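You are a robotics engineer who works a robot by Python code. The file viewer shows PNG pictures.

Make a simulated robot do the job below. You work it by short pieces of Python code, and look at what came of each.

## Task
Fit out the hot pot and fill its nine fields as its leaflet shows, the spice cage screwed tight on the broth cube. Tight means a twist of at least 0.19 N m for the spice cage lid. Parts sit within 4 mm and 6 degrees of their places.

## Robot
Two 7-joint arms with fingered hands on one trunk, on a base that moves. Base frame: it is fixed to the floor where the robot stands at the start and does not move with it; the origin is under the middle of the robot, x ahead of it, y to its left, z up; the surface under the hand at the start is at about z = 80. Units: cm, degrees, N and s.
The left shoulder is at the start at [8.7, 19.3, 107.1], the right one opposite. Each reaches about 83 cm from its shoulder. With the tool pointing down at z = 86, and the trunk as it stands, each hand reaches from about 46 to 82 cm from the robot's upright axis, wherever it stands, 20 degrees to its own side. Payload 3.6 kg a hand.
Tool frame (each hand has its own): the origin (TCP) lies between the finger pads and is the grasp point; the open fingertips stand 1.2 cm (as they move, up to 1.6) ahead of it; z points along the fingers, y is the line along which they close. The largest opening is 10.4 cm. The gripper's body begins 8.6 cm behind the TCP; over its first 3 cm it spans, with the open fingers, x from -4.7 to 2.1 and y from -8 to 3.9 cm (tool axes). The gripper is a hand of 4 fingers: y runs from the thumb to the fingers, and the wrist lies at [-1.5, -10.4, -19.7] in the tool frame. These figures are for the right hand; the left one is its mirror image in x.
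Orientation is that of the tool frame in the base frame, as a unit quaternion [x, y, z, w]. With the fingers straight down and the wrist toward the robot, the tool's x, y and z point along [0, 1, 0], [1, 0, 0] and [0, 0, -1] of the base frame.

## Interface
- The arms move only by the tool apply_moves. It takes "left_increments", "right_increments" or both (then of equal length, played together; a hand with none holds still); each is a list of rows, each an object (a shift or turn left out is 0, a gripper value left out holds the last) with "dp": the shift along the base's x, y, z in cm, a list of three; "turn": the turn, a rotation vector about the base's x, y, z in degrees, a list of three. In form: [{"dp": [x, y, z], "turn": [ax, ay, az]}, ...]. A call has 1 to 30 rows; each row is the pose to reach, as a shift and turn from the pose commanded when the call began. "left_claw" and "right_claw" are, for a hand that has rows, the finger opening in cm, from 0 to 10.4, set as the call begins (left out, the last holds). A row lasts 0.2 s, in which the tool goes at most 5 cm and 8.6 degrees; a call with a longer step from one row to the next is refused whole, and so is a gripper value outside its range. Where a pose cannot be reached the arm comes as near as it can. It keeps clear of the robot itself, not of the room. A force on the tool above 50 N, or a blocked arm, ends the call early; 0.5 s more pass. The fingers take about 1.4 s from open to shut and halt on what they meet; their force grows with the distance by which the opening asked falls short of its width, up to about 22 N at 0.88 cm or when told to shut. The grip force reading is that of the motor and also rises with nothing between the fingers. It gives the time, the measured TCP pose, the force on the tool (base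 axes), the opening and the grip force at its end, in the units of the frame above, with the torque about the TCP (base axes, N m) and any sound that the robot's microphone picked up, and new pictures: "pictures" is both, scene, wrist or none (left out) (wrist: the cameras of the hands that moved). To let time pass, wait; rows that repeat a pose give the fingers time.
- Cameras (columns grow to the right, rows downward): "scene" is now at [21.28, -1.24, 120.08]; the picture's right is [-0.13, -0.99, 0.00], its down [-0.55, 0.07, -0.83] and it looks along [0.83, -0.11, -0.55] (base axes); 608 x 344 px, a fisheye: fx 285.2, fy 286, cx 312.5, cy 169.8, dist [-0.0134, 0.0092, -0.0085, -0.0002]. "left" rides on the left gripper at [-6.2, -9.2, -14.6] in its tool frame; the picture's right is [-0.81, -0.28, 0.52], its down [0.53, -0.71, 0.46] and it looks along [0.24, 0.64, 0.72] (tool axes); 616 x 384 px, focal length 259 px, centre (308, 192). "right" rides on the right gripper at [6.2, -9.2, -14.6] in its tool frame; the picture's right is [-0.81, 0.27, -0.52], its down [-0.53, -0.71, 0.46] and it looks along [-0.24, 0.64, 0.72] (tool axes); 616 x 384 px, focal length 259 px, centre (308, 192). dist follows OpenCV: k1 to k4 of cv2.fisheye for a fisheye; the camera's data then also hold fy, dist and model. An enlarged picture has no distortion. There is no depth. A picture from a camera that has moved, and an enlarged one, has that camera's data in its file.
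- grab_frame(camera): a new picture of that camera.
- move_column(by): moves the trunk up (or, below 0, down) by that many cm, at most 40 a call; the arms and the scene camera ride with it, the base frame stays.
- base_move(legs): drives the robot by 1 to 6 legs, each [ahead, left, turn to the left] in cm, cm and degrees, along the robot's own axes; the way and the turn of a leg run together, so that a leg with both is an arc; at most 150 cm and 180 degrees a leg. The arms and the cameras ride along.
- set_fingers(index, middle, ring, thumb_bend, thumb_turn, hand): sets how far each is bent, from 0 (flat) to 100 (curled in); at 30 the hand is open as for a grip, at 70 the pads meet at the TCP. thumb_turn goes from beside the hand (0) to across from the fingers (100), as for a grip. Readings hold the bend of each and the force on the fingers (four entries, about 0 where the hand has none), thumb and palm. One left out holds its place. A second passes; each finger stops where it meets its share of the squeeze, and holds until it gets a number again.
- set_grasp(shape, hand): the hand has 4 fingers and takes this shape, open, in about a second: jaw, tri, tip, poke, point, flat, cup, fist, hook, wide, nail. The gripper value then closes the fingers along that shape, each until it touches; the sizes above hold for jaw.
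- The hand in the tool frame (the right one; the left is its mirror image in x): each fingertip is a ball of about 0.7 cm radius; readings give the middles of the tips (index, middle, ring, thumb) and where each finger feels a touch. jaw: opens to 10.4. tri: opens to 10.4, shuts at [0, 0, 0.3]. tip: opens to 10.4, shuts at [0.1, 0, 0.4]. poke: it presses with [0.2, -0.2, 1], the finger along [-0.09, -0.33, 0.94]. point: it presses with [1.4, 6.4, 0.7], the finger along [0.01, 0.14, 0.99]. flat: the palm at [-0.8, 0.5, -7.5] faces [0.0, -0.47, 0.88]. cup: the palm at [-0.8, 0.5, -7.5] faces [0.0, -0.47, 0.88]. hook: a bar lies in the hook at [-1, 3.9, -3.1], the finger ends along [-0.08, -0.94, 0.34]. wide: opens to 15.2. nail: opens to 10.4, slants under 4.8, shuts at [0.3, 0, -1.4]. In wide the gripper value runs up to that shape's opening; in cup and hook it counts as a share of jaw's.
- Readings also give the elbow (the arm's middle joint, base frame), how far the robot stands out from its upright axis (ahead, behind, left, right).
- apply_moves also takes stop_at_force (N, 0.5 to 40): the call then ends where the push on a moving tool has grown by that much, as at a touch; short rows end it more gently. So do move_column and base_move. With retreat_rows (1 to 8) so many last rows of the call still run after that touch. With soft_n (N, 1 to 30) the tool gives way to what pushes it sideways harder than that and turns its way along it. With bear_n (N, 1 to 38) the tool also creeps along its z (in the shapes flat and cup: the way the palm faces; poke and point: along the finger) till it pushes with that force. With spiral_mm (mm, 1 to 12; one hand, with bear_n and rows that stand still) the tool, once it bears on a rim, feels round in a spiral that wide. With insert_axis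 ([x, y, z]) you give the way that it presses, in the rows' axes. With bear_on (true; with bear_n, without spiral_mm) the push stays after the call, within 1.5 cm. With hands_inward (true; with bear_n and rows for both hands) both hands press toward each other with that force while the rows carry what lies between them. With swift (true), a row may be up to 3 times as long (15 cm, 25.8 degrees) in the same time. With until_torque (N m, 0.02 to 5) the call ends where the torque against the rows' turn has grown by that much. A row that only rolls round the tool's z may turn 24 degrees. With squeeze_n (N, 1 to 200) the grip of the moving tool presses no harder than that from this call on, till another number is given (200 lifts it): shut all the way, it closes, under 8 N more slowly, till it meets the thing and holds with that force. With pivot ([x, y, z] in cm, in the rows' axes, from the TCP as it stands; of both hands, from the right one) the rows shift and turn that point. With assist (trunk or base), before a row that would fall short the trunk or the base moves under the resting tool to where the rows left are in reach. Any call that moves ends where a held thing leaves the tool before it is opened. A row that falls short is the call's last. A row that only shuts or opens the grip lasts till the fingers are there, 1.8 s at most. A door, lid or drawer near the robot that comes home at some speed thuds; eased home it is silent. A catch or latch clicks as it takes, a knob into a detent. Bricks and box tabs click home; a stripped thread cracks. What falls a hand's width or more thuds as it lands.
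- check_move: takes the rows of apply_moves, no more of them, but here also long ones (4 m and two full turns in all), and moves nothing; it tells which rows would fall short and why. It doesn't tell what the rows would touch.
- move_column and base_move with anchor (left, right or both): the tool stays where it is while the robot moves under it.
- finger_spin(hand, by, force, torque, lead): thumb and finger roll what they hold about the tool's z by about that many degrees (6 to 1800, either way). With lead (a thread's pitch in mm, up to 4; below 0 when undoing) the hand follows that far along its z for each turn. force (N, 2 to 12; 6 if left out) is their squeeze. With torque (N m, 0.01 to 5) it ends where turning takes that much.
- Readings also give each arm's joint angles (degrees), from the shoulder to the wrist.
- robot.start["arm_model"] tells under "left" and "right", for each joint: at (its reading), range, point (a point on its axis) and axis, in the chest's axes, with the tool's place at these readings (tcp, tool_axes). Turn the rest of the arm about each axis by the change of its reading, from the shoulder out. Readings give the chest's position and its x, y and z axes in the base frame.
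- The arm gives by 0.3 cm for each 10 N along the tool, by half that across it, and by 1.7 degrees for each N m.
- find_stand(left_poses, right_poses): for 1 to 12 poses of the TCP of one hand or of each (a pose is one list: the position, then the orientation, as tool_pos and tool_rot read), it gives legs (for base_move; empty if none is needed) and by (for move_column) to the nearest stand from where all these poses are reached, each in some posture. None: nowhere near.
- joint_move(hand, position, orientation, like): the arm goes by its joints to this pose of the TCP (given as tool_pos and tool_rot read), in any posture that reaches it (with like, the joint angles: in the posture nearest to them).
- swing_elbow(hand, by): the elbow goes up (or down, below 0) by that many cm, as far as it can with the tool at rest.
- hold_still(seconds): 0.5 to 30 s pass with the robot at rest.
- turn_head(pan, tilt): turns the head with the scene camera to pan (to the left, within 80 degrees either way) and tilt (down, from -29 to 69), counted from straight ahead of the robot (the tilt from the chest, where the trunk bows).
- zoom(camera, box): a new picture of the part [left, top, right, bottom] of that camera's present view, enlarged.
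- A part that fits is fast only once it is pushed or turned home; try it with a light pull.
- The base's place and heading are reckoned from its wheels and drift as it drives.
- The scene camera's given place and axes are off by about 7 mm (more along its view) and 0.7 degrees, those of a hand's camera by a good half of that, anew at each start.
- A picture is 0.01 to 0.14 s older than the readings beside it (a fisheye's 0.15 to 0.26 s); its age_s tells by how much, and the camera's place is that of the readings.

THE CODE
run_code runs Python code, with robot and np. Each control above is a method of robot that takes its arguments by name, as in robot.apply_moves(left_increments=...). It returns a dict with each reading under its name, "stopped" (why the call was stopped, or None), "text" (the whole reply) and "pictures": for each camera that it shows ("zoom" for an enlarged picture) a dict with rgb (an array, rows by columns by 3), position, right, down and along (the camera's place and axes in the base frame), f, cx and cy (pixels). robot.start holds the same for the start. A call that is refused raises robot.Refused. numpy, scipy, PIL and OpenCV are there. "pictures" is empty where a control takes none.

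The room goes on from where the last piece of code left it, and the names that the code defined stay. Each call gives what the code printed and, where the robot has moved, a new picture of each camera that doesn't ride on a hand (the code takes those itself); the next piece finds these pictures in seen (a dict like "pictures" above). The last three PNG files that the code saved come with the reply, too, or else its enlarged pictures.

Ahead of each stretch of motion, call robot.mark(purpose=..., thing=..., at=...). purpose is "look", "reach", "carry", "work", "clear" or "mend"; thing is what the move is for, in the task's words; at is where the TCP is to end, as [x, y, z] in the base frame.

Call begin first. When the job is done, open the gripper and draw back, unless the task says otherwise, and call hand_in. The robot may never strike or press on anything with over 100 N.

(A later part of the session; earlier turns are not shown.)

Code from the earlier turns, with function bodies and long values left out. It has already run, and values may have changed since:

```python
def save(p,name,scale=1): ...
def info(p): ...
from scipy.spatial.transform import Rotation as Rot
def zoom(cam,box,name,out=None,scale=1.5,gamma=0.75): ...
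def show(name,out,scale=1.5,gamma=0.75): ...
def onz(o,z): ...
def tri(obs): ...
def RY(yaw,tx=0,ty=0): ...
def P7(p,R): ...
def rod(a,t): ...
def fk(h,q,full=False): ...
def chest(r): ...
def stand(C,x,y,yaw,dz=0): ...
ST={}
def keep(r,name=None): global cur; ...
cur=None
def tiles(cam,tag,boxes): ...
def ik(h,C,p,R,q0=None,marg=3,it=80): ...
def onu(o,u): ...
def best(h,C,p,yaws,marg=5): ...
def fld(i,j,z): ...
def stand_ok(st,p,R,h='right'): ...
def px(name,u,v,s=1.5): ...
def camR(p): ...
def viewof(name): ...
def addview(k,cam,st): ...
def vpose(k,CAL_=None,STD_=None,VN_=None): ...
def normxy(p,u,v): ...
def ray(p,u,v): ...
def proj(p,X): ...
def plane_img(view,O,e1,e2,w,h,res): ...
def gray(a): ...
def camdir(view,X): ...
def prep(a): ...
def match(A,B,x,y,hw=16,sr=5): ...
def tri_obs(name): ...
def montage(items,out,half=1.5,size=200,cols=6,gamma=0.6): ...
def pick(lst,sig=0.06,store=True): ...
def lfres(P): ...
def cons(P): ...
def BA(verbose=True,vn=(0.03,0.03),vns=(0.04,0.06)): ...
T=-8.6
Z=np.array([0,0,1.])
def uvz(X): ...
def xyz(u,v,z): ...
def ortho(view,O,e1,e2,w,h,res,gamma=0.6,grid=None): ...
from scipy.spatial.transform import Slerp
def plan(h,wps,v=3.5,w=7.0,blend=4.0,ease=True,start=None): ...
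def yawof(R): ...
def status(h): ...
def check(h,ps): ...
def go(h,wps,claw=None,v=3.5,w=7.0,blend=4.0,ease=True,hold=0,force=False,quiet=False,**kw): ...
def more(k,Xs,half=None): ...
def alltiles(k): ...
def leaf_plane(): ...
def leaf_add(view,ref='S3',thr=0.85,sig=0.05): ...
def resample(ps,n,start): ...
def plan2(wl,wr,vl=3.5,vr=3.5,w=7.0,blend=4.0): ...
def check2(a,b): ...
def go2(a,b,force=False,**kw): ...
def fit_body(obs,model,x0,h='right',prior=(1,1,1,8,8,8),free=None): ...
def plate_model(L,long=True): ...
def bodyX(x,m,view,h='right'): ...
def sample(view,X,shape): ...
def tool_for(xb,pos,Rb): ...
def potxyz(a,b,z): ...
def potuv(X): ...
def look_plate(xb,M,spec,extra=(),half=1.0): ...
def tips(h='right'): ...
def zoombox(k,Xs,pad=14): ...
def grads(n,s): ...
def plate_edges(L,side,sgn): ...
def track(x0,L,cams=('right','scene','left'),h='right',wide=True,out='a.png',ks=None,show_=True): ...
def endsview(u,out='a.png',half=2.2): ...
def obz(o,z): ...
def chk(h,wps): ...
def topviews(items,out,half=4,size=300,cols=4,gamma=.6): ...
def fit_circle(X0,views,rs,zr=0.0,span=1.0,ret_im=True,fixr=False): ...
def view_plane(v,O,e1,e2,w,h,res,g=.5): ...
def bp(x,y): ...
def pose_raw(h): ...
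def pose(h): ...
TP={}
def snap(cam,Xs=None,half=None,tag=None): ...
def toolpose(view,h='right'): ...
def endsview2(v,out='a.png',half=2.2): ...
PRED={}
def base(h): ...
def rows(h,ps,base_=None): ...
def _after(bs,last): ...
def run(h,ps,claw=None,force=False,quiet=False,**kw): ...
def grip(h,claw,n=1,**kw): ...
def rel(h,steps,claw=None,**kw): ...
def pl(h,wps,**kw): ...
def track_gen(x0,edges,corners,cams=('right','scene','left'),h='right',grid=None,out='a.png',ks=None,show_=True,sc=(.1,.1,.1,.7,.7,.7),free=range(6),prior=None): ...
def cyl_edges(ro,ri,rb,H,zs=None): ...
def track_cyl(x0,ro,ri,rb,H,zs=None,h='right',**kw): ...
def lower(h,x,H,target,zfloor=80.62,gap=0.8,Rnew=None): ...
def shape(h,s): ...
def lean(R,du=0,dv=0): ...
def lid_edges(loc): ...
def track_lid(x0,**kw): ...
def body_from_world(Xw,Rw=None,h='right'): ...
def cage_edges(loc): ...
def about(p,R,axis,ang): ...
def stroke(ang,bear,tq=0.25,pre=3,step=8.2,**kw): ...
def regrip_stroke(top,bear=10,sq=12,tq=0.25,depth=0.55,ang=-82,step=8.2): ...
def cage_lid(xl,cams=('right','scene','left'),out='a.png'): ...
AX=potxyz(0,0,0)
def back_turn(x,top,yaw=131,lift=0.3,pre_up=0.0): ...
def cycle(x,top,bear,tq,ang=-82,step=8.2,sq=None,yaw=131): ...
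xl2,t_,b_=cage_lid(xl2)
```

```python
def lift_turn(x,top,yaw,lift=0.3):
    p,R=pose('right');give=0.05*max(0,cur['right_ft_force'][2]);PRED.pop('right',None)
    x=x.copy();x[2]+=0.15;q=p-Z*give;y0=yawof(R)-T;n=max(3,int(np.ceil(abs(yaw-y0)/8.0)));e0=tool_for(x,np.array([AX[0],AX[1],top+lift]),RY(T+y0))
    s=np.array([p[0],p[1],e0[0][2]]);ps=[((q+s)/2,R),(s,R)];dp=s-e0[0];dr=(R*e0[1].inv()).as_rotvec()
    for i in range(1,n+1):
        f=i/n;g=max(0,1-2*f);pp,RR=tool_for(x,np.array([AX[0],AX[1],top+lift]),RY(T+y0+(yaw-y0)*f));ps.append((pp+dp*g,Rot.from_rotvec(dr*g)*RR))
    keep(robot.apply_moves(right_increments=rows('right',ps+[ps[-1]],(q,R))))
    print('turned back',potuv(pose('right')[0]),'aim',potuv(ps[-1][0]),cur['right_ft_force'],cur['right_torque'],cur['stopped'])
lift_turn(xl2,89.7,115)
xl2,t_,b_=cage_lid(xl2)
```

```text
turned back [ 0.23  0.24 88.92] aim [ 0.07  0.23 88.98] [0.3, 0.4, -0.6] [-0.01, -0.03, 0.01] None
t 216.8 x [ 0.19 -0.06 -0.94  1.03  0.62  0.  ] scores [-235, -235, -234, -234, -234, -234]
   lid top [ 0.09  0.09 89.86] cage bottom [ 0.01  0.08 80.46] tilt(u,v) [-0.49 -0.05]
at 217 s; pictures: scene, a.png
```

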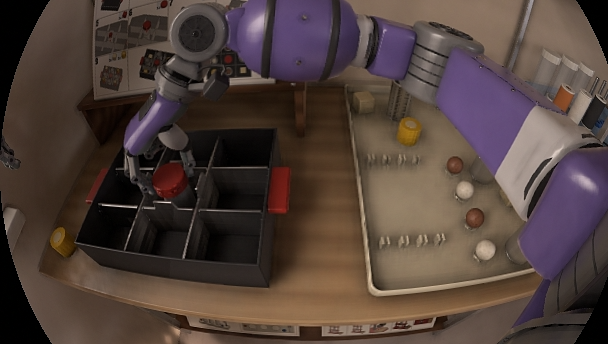

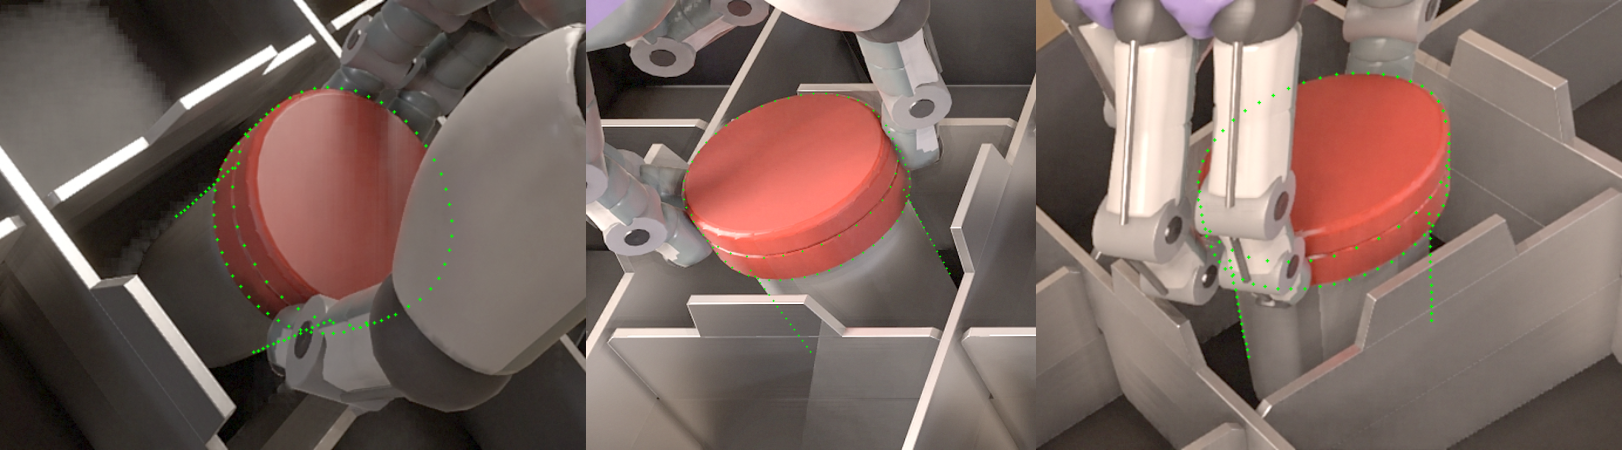

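```python
q,Q=base('right');sh=Q.apply([0.17,0.05,0]);sh[2]=0
run('right',[(q+xyz(-.04,-.06,-.08),Q),(q+xyz(-.05,-.08,-.15),Q)],quiet=True);print(cur['right_ft_force'])
q,Q=base('right')
run('right',[(q,Q)]*4+[(q+sh*.5+Z*.4,Q),(q+sh+Z*.75,Q),(q+sh+Z*.75,Q)],claw=5.8,quiet=True)
xo=track_lid(body_from_world(potxyz(0,0,89.75)),show_=False);print('hand',potuv(pose('right')[0]))
grip('right',0,n=3,squeeze_n=200)
q,Q=base('right')
r=run('right',[(q,Q)]*6,bear_n=26)
xl2,t_,b_=cage_lid(xo+[0,0,-.3,0,0,0])
```

```text
[-1.0, 0.1, 1.0]
t 220.0 x [-0.01 -0.18 -0.28 -0.21  1.74 -0.01] scores [-191, -191, -191, -191, -191, -191]
   top [ 0.1  -0.05 89.64] bottom [ 0.05 -0.03 87.59] tilt(u,v) [-1.49  0.57]
hand [ 0.02  0.11 89.36]
t=221.3 right uvz=[58.44 31.05 89.37] yaw-T=114.85 ztilt(u,v)=[0.16 1.1 ] F=[-0.4, -0.5, -0.2] Tq=[0.0, 0.0, -0.02] gap=4.59 grip=22.6 ff=[10.9, 10.2, 0.1, 0.0, 21.1, 0.0] stopped=None
   tips [[0.91, 3.11, 0.36], [-0.93, 3.13, 0.3], [-2.54, -0.63, -6.11], [0.02, -3.14, 0.24]] q [114.2, 34.1, -76.0, 98.4, 95.6, -63.6, -20.8] elbow [ 64.14  -6.75 104.36] trunk [-31.3, 22.3]
   >> ['left_mean force: [0.16, 0.26, 0.04]', 'right_mean force: [0.25, -0.09, 0.0]', 'right_touch: [[0.8, 2.68, 0.42], [-0.72, 2.72, 0.27], -, [0.02, -2.62, 0.32]]', "right joints allow a turn about the tool's z of: [190.0, -140.0]"]
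t=222.7 right uvz=[58.24 31.04 89.05] yaw-T=114.87 ztilt(u,v)=[0.44 1.53] F=[-0.9, -3.1, 24.9] Tq=[-0.23, -0.04, 0.01] gap=4.62 grip=22.2 ff=[11.7, 10.8, 0.0, 0.0, 27.4, 0.0] stopped=None
   tips [[0.94, 2.93, 0.34], [-0.89, 3.09, 0.33], [-2.54, -0.43, -6.58], [0.02, -3.14, 0.24]] q [113.6, 34.0, -75.8, 98.3, 94.9, -63.2, -20.9] elbow [ 64.12  -6.93 104.17] trunk [-31.3, 22.3]
   >> ['left_mean force: [0.07, 0.2, -0.03]', 'right_mean force: [-0.06, -2.48, 17.69]', 'right_touch: [[0.67, 2.63, 0.34], [-0.71, 2.73, 0.37], -, [-0.01, -2.75, 0.37]]', "right joints allow a turn about the tool's z of: [210.0, -140.0]"]
t 222.7 x [-0.09  0.05 -0.69  1.45  2.08 -0.01] scores [-215, -215, -215, -215, -214, -214]
   lid top [-0.11  0.16 89.74] cage bottom [-0.25  0.05 80.34] tilt(u,v) [-0.84 -0.66]
at 223 s; pictures: scene, a.png
```

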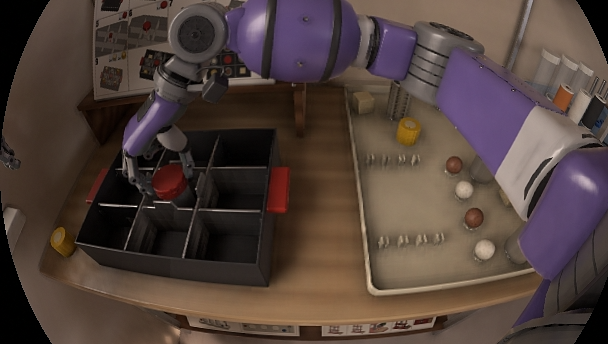

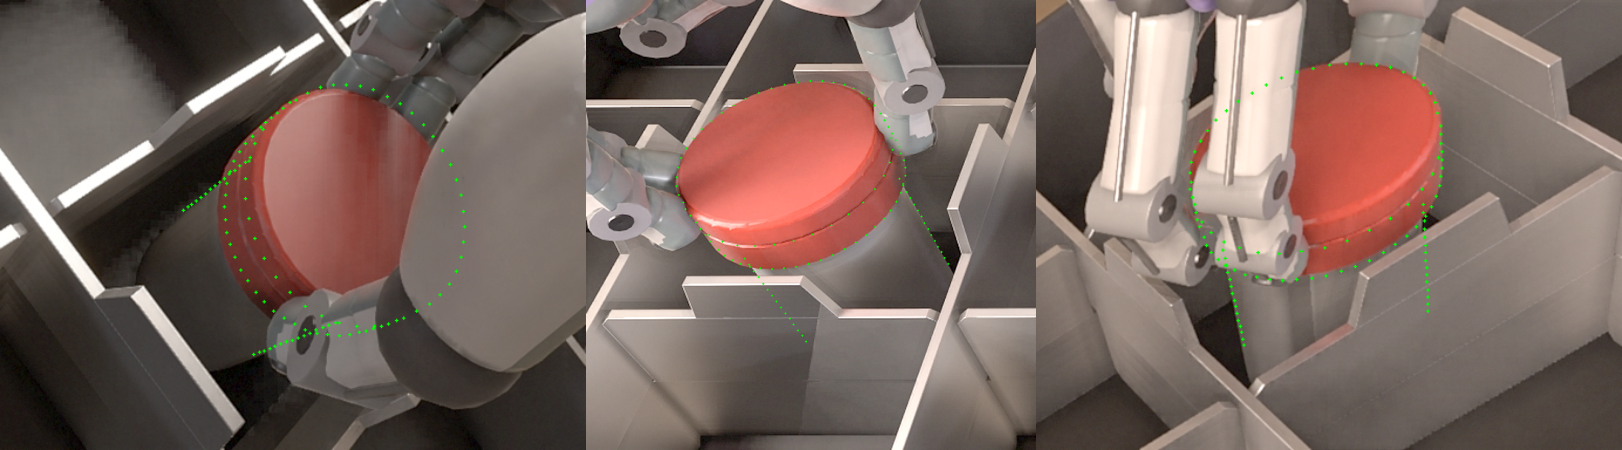

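```python
AX=potxyz(-0.1,0.1,0);PRED.pop('right',None)
r=stroke(-48,36,0.26,pre=4,step=3.0);print([l for l in r['text'].split('\n') if not l.startswith(('left','right','chest','head','robot','stands','trunk'))])
xl2,t_,b_=cage_lid(xl2)
```

```text
t=228.1 right uvz=[58.29 31.54 88.53] yaw-T=82.68 ztilt(u,v)=[1.23 2.91] F=[0.3, -0.4, 6.2] Tq=[-0.03, -0.01, 0.0] gap=4.53 grip=21.3 ff=[10.6, 12.3, 0.0, 0.0, 20.2, 0.0] stopped=stopped in row 16 (right hand): the torque grew by the amount asked; the commanded pose is now the measured one
   tips [[0.88, 2.94, 0.33], [-0.75, 3.06, 0.34], [-2.54, -0.43, -6.58], [-0.13, -3.22, 0.31]] q [112.7, 36.0, -77.7, 112.2, 65.0, -63.0, 28.5] elbow [ 64.03  -7.86 103.88] trunk [-31.3, 22.4]
   >> ['right_touch: [[0.87, 2.47, 0.28], [-0.79, 2.83, 0.25], -, [-0.2, -2.77, 0.24]]', "right joints allow a turn about the tool's z of: [150.0, -180.0]", 'stopped in row 16 (right hand): the torque grew by the amount asked; the commanded pose is now the measured one']
['t: 228.1', 'stopped in row 16 (right hand): the torque grew by the amount asked; the commanded pose is now the measured one']
t 228.1 x [-0.35 -0.02 -1.07  3.55  1.04 -0.01] scores [-198, -198, -197, -197, -197, -196]
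   lid top [ 0.19  0.48 89.6 ] cage bottom [ 0.15  0.4  80.2 ] tilt(u,v) [-0.25 -0.48]
at 228 s; pictures: scene, a.png
```

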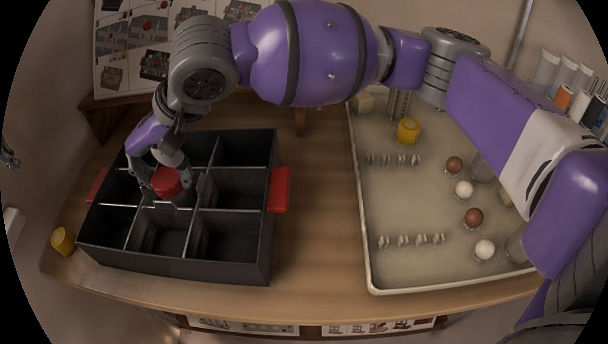

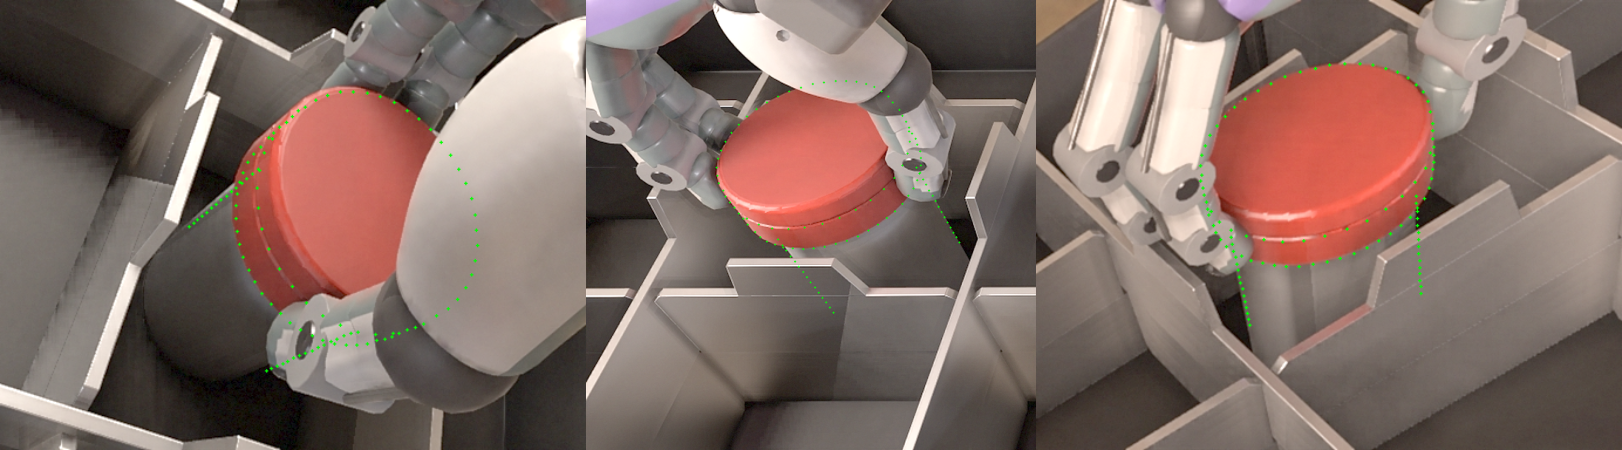

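```python
AX=potxyz(0,0,0)
p,R=pose('right');x=xl2.copy();x[2]+=0.05
y0=yawof(R)-T;ps=[(p+Z*.2,R),(p+Z*.4,R)]
e0=tool_for(x,potxyz(0,0,89.95),RY(T+y0));dp=ps[-1][0]-e0[0];dr=(R*e0[1].inv()).as_rotvec()
for i in range(1,5):
    f=i/4;g=max(0,1-1.5*f);pp,RR=tool_for(x,potxyz(0,0,89.95),RY(T+y0+(108-y0)*f));ps.append((pp+dp*g,Rot.from_rotvec(dr*g)*RR))
PRED.pop('right',None);run('right',ps+[ps[-1]],quiet=True);print(cur['right_ft_force'])
xl2,t_,b_=cage_lid(x)
```

```text
[0.2, 1.0, 0.2]
t 229.8 x [-0.42  0.07 -1.2   3.8   3.6  -0.01] scores [-220, -220, -220, -220, -219, -219]
   lid top [ 0.06  0.18 89.88] cage bottom [-0.29 -0.06 80.49] tilt(u,v) [-2.11 -1.47]
at 230 s; pictures: scene, a.png
```

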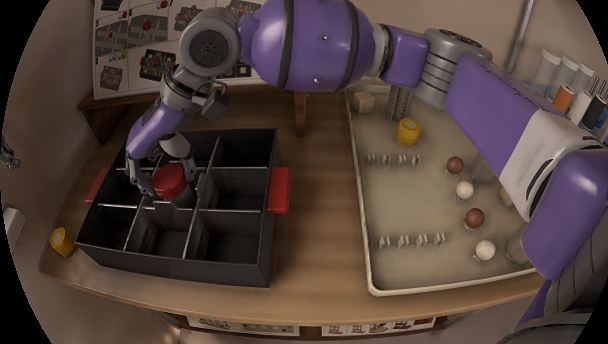

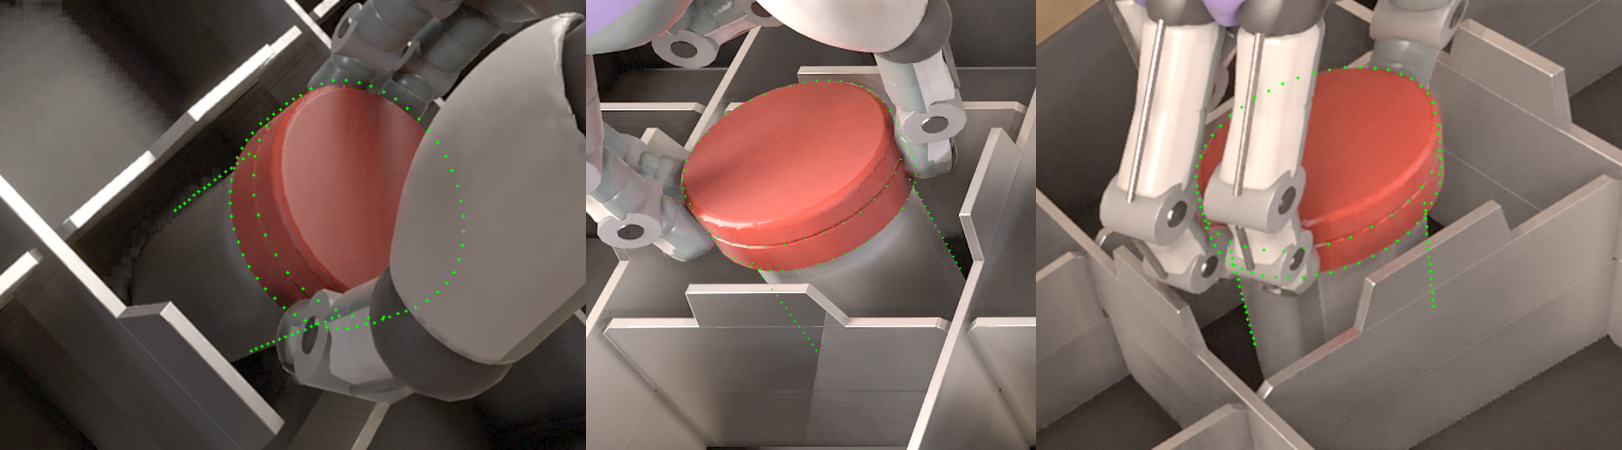

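```python
a=tool_for(xl2,potxyz(0,0,89.9),RY(T+108));q,Q=base('right');S=Slerp([0,1],Rot.concatenate([Q,a[1]]))
run('right',[((q+a[0])/2+Z*.1,S(.5)),a,(a[0]-Z*.12,a[1]),(a[0]-Z*.25,a[1])],quiet=True);print(cur['right_ft_force'])
q,Q=base('right');Qn=RY(T+108)*Rot.from_rotvec([-1,0,0],degrees=True);pn=potxyz(0,0,89.68)-Qn.apply([0,-.1,-.22]);S=Slerp([0,1],Rot.concatenate([Q,Qn]))
run('right',[(q,Q)]*4+[(q+(pn-q)*f,S(f)) for f in(.35,.7,1,1)],claw=5.8,quiet=True)
xo=track_lid(body_from_world(potxyz(0,0,89.68)));print('hand',potuv(pose('right')[0]))
```

```text
[-1.0, -0.5, 4.7]
t 234.0 x [-0.13  0.01 -0.58 -0.36  1.59 -0.  ] scores [-200, -200, -199, -199, -199, -199]
   top [ 0.1   0.03 89.75] bottom [ 0.03  0.05 87.7 ] tilt(u,v) [-1.78  0.57]
hand [-0.03 -0.01 89.16]
at 234 s; pictures: scene, a.png
```

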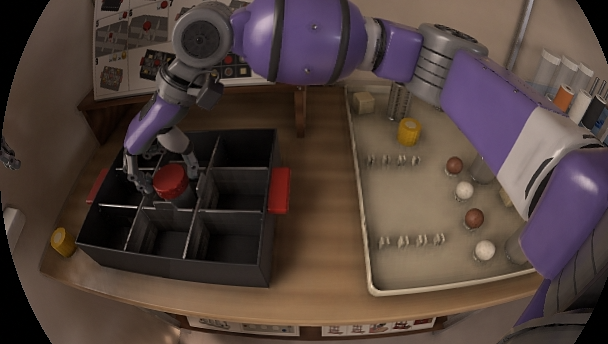

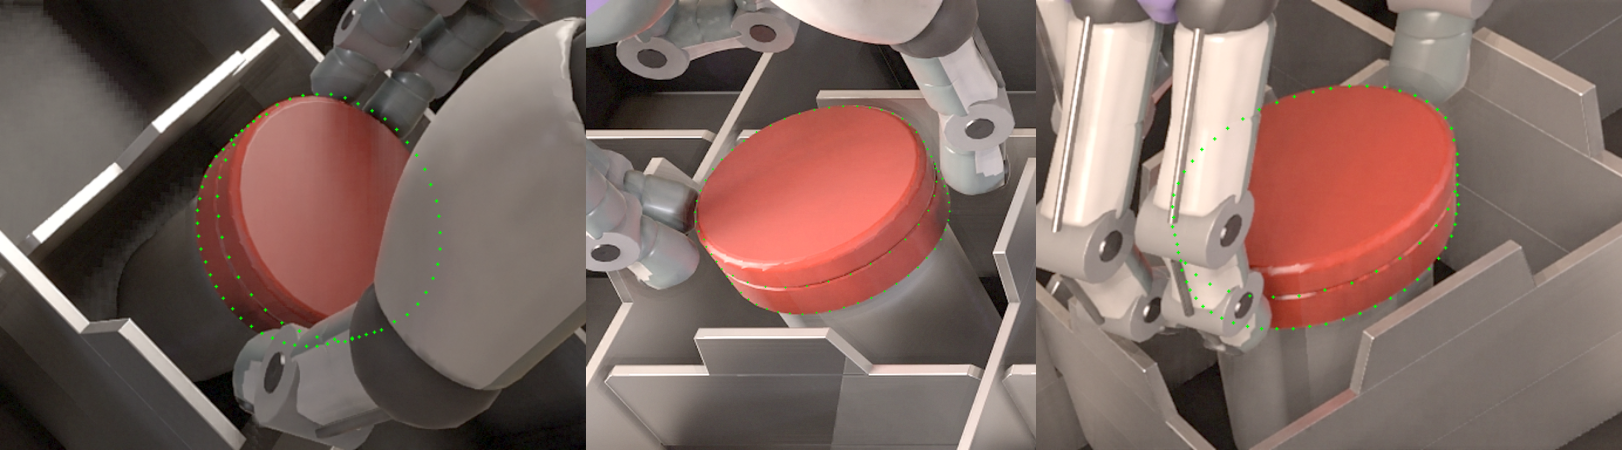

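```python
PRED.pop('right',None)
rel('right',[(.08,.1,.28)]*2,quiet=True);grip('right',0,n=3,squeeze_n=200,quiet=True);print(potuv(pose('right')[0]),cur['right_touch'],cur['right_torque'])
AX=potxyz(0.05,0.03,0)
r=stroke(-36,38,0.31,pre=7,step=2.0)
xl2,t_,b_=cage_lid(xo+[0,0,-.3,0,0,0])
```

```text
[ 0.08  0.15 89.52] [[0.71, 2.64, 0.33], [-0.88, 2.74, 0.4], None, [-0.09, -2.8, 0.27]] [0.06, 0.03, 0.0]
t=239.6 right uvz=[58.3  31.65 88.62] yaw-T=99.46 ztilt(u,v)=[0.16 3.46] F=[1.4, -0.5, 6.8] Tq=[0.0, -0.04, 0.04] gap=4.43 grip=22.4 ff=[10.5, 12.2, 0.1, 0.1, 20.8, 0.1] stopped=stopped in row 13 (right hand): the torque grew by the amount asked; the commanded pose is now the measured one
   tips [[0.99, 2.8, 0.44], [-1.02, 2.98, 0.32], [-2.58, -0.51, -6.61], [-0.19, -3.4, 0.26]] q [111.2, 36.2, -75.4, 105.6, 80.6, -59.2, 1.5] elbow [ 64.12  -7.93 103.37] trunk [-31.4, 22.2]
   >> ['right_touch: [[0.84, 2.37, 0.35], [-0.88, 2.66, 0.24], -, [-0.29, -2.89, 0.29]]', "right joints allow a turn about the tool's z of: [170.0, -160.0]", 'stopped in row 13 (right hand): the torque grew by the amount asked; the commanded pose is now the measured one']
t 239.6 x [-0.2  -0.21 -1.15  3.91  1.17 -0.  ] scores [-217, -217, -217, -217, -217, -211]
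   lid top [ 0.12  0.46 89.75] cage bottom [ 0.06  0.37 80.35] tilt(u,v) [-0.35 -0.59]
at 240 s; pictures: scene, a.png
```

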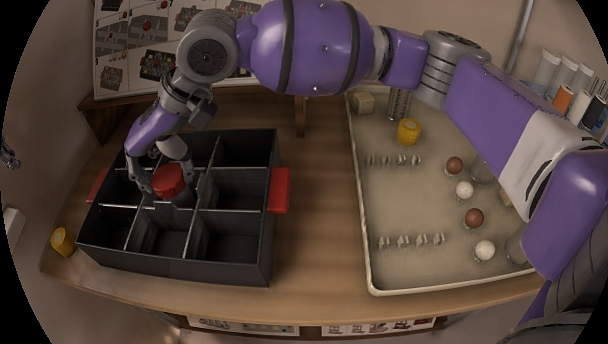

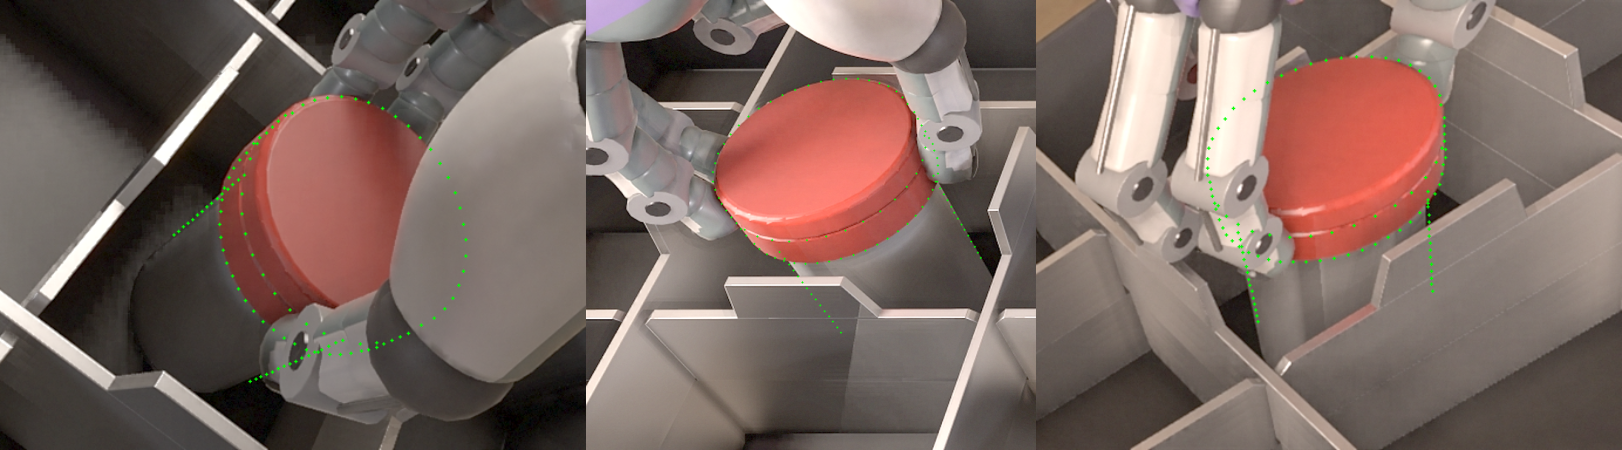

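```python
p,R=pose('right');x=xl2.copy();x[2]+=0.05
a=tool_for(x,potxyz(0,-0.2,89.95),RY(T+98));S=Slerp([0,1],Rot.concatenate([R,a[1]]))
PRED.pop('right',None)
run('right',[(p+Z*.25,R),(p+Z*.45,R),((p+Z*.45+a[0])/2,S(.5)),a,a],quiet=True);print(cur['right_ft_force'])
xl2,t_,b_=cage_lid(x)
```

```text
[0.3, 1.1, 1.6]
t 240.8 x [-0.26  0.04 -1.25  3.96  1.38 -0.  ] scores [-210, -210, -210, -210, -210, -208]
   lid top [ 0.02 -0.1  89.94] cage bottom [-0.1  -0.18 80.54] tilt(u,v) [-0.71 -0.5 ]
at 241 s; pictures: scene, a.png
```

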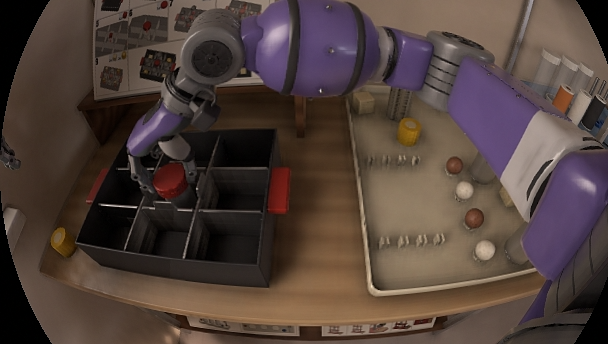

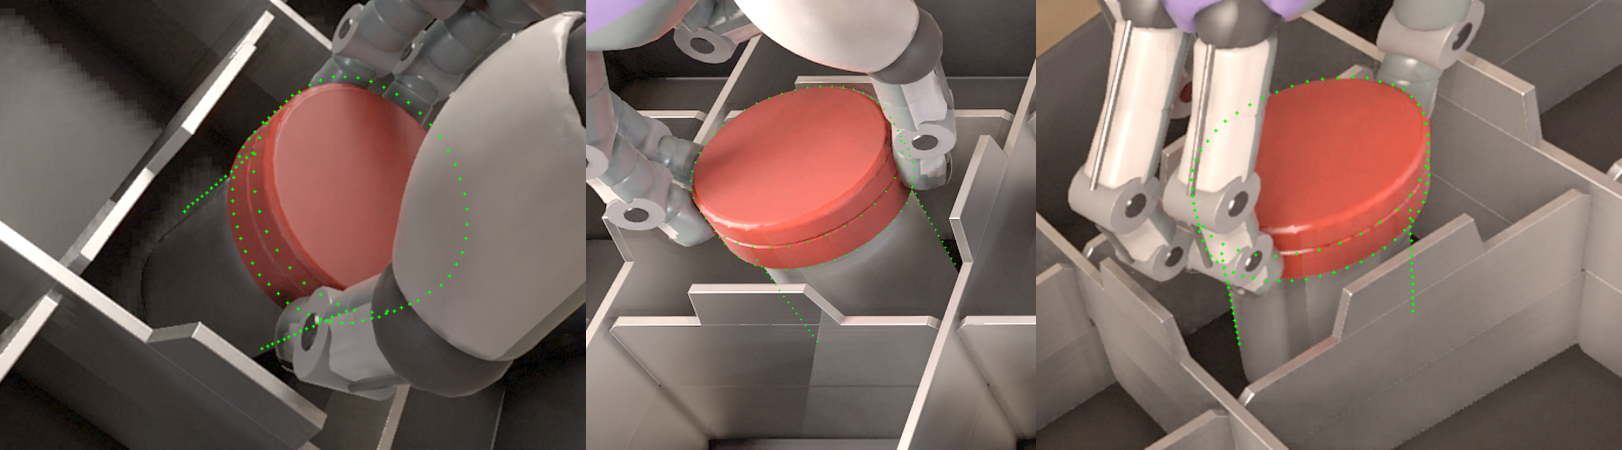

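```python
q,Q=base('right');q=q-Z*.08;Qn=RY(T+98)*Rot.from_rotvec([0.5,0,0],degrees=True)
p,R=pose('right');lidc=potxyz(-0.05,-0.2,89.72);pn=lidc-Qn.apply([0,-.1,-.15]);S=Slerp([0,1],Rot.concatenate([Q,Qn]))
run('right',[(q,Q)]*5+[(q+(pn-q)*f,S(f)) for f in(.35,.7,1,1)],claw=5.7,quiet=True)
xo=track_lid(body_from_world(lidc),show_=False);print('hand',potuv(pose('right')[0]))
```

```text
t 243.9 x [-0.06  0.03 -0.38  0.36  0.39 -0.  ] scores [-198, -198, -198, -198, -198, -198]
   top [ 0.13 -0.22 89.74] bottom [ 0.12 -0.26 87.69] tilt(u,v) [-0.35 -1.09]
hand [ 0.07 -0.26 89.36]
at 244 s; pictures: scene, 1360_zoom.png, 1361_zoom.png, 1362_zoom.png
```

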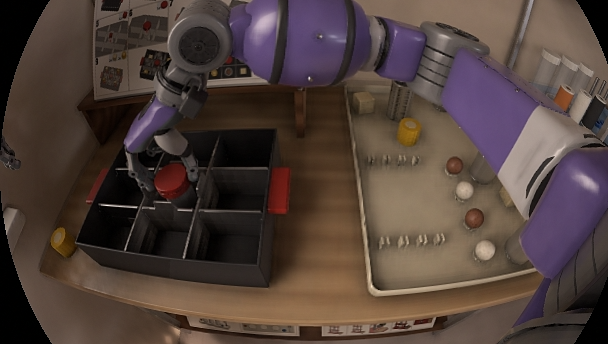

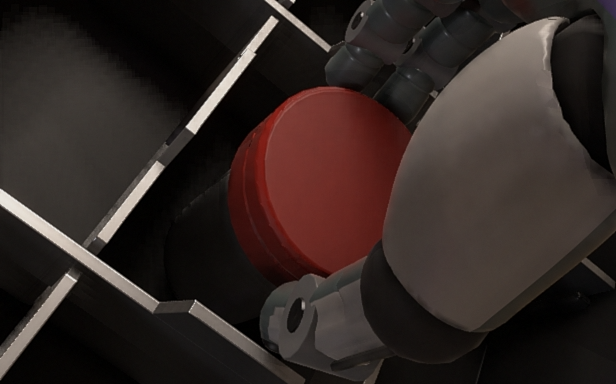

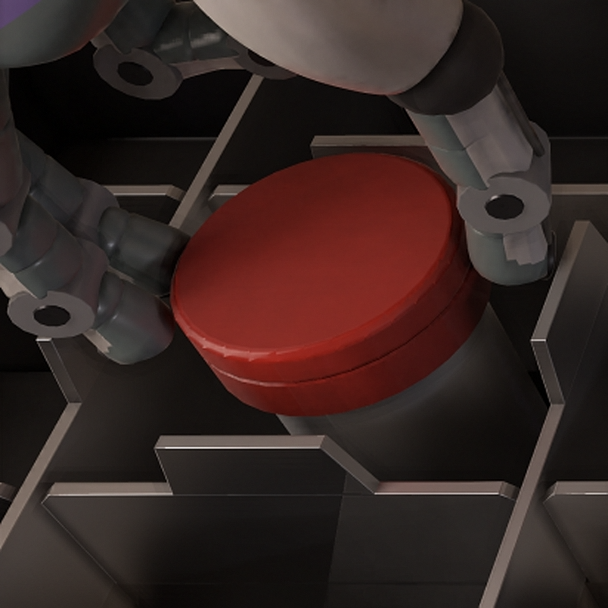

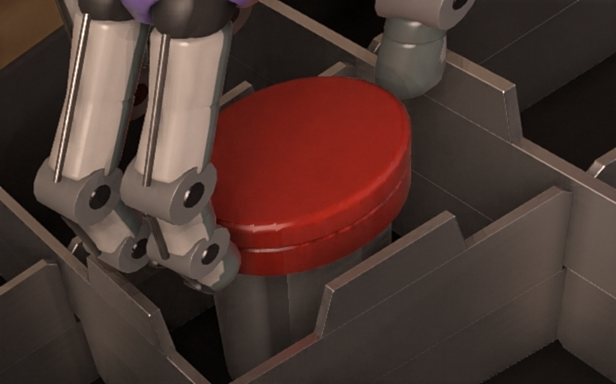

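```python
import inspect
status('right')
Xc=potxyz(0.1,-0.2,89.0)
ks=[snap(c,[Xc+xyz(a,b,z) for a in(-5,5) for b in(-5,5) for z in(-2,2)]) for c in('right','scene','left')]
montage([('lid',Xc,k) for k in ks],'a.png',half=6.5,size=520,cols=3)
print(ks)
```

```text
t=243.9 right uvz=[58.48 30.68 89.36] yaw-T=97.90 ztilt(u,v)=[-0.01 -0.68] F=[-0.5, -0.3, -0.4] Tq=[0.0, 0.03, 0.0] gap=5.72 grip=0.0 ff=[0.0, 0.1, 0.0, 0.0, 0.0, 0.1] stopped=None
   tips [[0.93, 3.49, 0.46], [-0.81, 3.57, 0.43], [-2.53, -0.69, -5.47], [0.0, -3.7, 0.31]] q [113.5, 35.5, -75.6, 105.2, 81.9, -64.2, 4.0] elbow [ 64.26  -7.62 104.61] trunk [-31.4, 22.2]
   >> ["right joints allow a turn about the tool's z of: [190.0, -160.0]"]
['R195', 'S196', 'L197']
at 244 s; pictures: a.png
```

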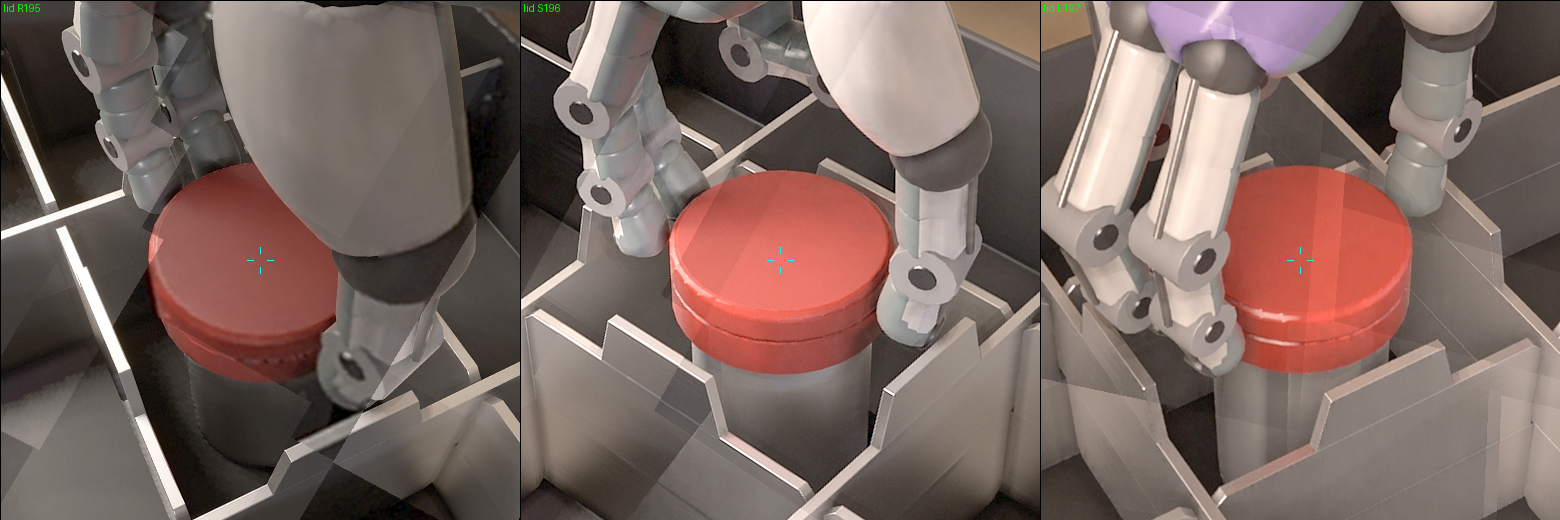

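```python
p,R=base('right')
robot.mark(purpose='work',thing='spice cage lid',at=[float(a) for a in p+xyz(0.05,0.12,0.15)])
rel('right',[(0.05,0.12,0.15)],quiet=True)
grip('right',0,n=3,squeeze_n=200)
xl,t_,b_=cage_lid(body_from_world(potxyz(0.13,-0.22,89.72)))
```

```text
t=245.8 right uvz=[58.48 30.68 89.47] yaw-T=97.96 ztilt(u,v)=[ 0.06 -0.8 ] F=[0.0, -0.6, 0.1] Tq=[0.01, 0.03, 0.0] gap=4.44 grip=21.7 ff=[10.2, 11.0, 0.0, 0.0, 21.1, 0.0] stopped=None
   tips [[0.94, 3.08, 0.39], [-0.95, 3.12, 0.42], [-2.51, -0.59, -6.21], [0.05, -3.14, 0.24]] q [113.6, 35.3, -75.5, 104.8, 82.1, -64.3, 3.8] elbow [ 64.11  -7.54 104.14] trunk [-31.4, 22.2]
   >> ['left_mean force: [-0.16, -0.08, 0.0]', 'right_mean force: [-0.01, 0.23, -0.02]', 'right_touch: [[0.65, 2.55, 0.39], [-0.62, 2.77, 0.44], -, [0.0, -2.73, 0.28]]', "right joints allow a turn about the tool's z of: [190.0, -160.0]"]
t 245.8 x [-0.    0.07 -0.3  -0.41 -0.36 -0.  ] scores [-208, -208, -208, -208, -208, -207]
   lid top [ 0.06 -0.19 89.76] cage bottom [ 0.12 -0.24 80.36] tilt(u,v) [ 0.36 -0.34]
at 246 s; pictures: scene, a.png
```

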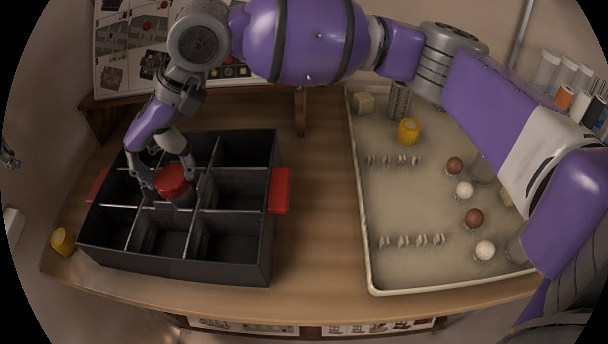

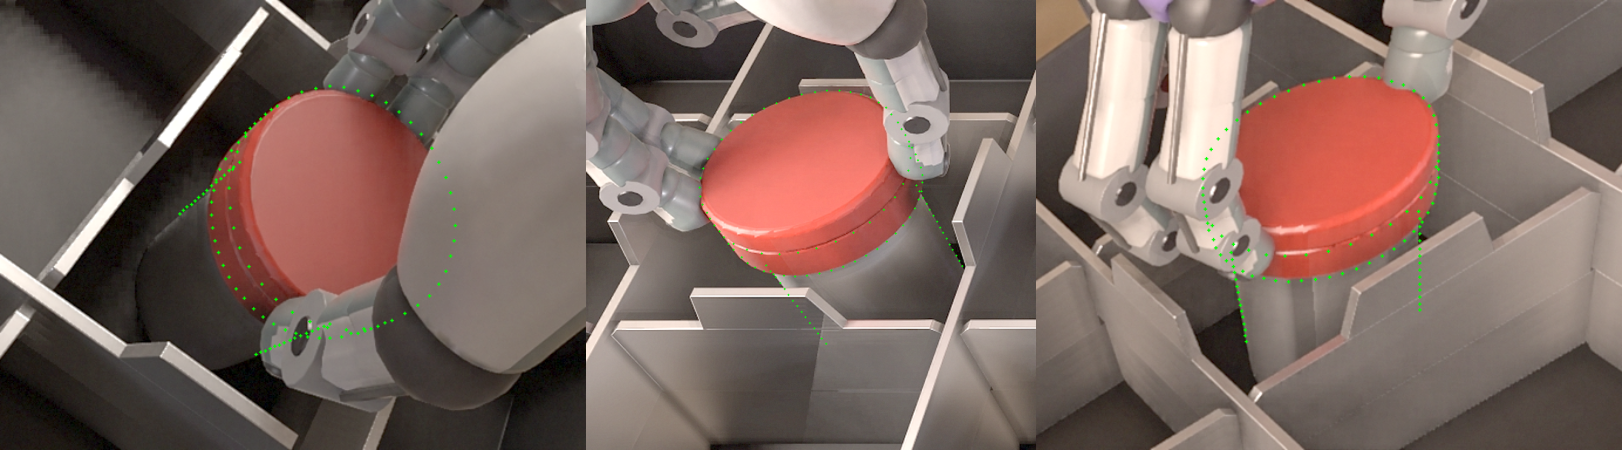

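```python
AX=potxyz(0.09,-0.21,0)
q,Q=base('right')
ps=[(q,Q)]*7+[about(q,Q,AX,-12*i/6) for i in range(1,7)]+[about(q,Q,AX,-12)]*2
run('right',ps,bear_n=38,until_torque=0.36)
xl,t_,b_=cage_lid(xl)
```

```text
t=249.3 right uvz=[58.56 30.79 86.07] yaw-T=85.92 ztilt(u,v)=[0.48 1.53] F=[-0.7, -9.3, 30.5] Tq=[0.69, -0.27, -0.02] gap=3.54 grip=22.2 ff=[10.7, 25.4, 0.0, 0.0, 21.4, 0.0] stopped=None
   tips [[0.9, 2.4, 0.29], [-0.89, 2.09, 0.22], [-2.49, -0.42, -6.54], [-0.32, -2.55, 0.19]] q [108.6, 36.6, -77.1, 110.1, 66.4, -61.5, 21.4] elbow [ 63.96  -8.34 101.9 ] trunk [-31.4, 22.2]
   >> ['left_mean force: [0.1, 0.1, 0.39]', 'right_mean force: [-0.51, -8.27, 30.66]', 'right_touch: [[0.81, 1.94, 0.27], [-0.8, 5.29, -2.55], -, [-0.36, -2.43, 0.23]]', "right joints allow a turn about the tool's z of: [160.0, -170.0]"]
t 249.3 x [ 0.17 -0.51 -1.15  1.99  2.27 -0.  ] scores [-88, -80, -80, -79, -79, -76]
   lid top [-0.07 -0.68 87.21] cage bottom [-0.39 -0.73 77.82] tilt(u,v) [-1.93 -0.29]
at 249 s; pictures: scene, a.png
```

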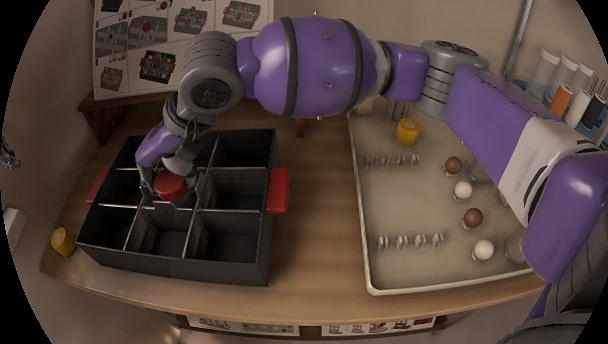

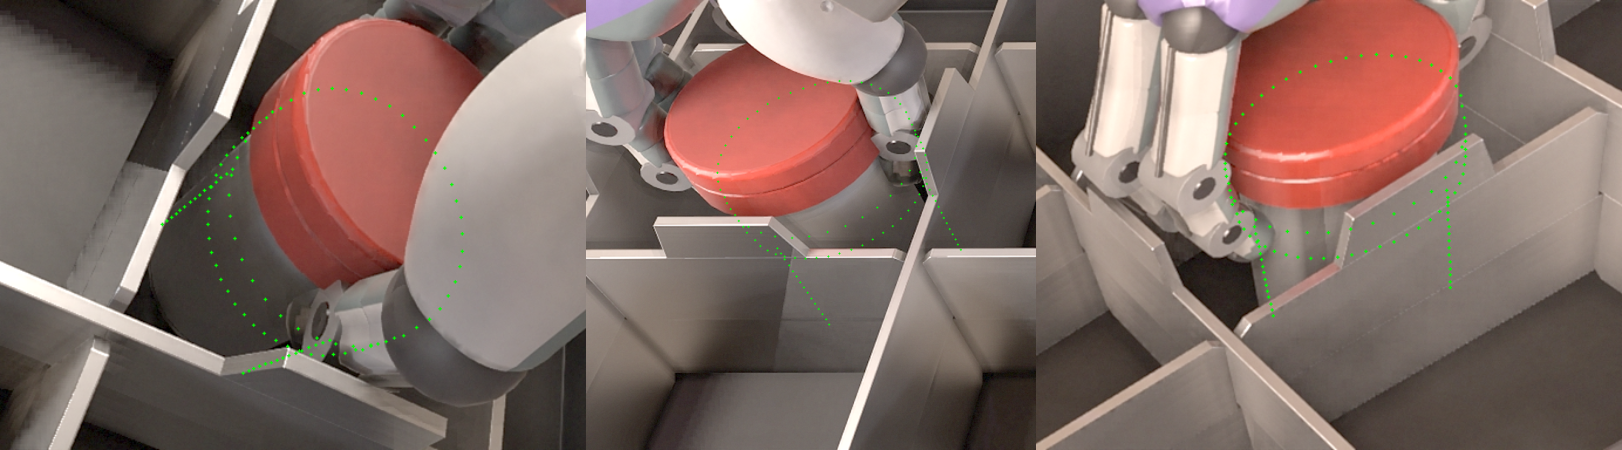

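```python
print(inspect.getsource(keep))
seen_t=set()
for k,s in ST.items():
    if s['t']>185 and s['t'] not in seen_t:
        seen_t.add(s['t'])
        tp=TP.get(k,{}).get('right')
        print(k,s['t'],potuv(tp[0]) if tp else None,round(yawof(tp[1])-T,1) if tp else None,'F',s['right_ft_force'],'Tq',s['right_torque'],'gap',s['right_finger_gap'],'ff',s['right_finger forces'],s.get('right_touch'),s['stopped'])
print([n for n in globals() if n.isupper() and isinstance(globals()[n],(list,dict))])
```

```text
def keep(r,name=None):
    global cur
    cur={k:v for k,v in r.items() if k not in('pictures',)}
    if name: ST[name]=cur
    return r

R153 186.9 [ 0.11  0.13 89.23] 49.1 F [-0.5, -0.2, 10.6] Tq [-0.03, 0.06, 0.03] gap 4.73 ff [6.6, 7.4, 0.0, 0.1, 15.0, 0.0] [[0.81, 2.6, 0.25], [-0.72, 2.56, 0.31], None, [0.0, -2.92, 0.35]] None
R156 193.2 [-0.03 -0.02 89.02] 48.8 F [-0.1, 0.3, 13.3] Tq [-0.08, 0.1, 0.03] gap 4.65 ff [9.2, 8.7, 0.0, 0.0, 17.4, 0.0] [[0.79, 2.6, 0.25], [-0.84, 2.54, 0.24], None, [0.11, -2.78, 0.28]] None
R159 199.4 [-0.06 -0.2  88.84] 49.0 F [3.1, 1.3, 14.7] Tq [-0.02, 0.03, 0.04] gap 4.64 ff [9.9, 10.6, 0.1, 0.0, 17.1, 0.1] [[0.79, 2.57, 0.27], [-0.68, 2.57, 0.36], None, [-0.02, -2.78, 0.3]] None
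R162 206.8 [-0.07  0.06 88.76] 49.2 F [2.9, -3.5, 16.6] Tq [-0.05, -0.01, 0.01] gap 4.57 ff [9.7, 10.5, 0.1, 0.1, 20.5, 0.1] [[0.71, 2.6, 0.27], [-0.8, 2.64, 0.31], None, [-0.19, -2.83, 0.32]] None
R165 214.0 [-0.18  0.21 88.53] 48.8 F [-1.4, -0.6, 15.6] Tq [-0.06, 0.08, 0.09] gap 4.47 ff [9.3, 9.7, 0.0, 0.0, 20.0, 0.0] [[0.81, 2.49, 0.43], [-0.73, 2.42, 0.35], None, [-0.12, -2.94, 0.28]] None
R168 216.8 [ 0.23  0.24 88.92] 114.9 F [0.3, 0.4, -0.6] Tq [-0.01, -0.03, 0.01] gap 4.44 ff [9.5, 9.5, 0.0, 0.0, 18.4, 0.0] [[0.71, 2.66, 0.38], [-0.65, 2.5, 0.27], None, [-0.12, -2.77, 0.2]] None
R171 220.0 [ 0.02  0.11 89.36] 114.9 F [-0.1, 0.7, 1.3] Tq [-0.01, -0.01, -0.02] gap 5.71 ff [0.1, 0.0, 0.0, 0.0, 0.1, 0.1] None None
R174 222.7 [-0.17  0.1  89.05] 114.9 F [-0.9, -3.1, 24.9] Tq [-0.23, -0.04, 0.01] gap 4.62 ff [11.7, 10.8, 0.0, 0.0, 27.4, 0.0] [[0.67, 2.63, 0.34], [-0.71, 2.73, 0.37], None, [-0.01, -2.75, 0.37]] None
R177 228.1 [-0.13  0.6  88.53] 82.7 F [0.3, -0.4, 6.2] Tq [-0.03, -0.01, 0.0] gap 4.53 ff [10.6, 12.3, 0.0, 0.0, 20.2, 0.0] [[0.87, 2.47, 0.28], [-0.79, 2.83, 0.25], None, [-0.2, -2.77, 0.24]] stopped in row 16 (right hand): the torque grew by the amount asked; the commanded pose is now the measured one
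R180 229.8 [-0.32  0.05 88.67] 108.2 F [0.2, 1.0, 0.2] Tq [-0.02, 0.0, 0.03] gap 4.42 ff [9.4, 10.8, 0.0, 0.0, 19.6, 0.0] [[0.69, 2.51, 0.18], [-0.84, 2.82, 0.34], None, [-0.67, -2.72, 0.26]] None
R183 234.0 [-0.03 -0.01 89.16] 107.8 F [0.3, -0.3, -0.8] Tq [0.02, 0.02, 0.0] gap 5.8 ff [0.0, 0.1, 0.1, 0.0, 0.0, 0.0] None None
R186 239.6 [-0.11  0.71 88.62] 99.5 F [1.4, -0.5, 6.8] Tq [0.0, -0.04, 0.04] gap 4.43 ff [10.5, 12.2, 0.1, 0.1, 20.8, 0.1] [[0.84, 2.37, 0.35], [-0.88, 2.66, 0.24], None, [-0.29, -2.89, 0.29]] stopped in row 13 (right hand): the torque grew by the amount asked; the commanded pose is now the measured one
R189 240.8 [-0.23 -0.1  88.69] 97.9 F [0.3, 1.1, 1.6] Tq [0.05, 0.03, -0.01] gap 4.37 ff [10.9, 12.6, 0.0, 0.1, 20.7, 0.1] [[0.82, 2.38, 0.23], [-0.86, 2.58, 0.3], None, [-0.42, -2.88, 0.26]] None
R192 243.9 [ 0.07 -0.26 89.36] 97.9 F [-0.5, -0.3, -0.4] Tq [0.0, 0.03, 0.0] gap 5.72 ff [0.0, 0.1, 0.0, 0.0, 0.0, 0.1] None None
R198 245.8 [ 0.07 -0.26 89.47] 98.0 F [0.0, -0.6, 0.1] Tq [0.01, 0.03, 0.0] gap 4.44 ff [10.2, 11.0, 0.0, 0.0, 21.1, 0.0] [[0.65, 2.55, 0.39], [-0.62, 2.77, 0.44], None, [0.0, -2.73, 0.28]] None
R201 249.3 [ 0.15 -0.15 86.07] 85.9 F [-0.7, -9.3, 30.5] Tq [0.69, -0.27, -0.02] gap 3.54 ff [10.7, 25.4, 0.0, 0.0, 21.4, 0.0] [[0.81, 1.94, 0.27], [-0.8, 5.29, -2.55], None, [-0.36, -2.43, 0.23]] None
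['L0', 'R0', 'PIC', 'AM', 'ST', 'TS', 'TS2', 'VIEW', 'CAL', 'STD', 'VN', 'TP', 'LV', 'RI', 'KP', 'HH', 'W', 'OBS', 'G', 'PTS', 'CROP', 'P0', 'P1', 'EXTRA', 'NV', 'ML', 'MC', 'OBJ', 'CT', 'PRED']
at 249 s; pictures: none, as the robot has not moved
```

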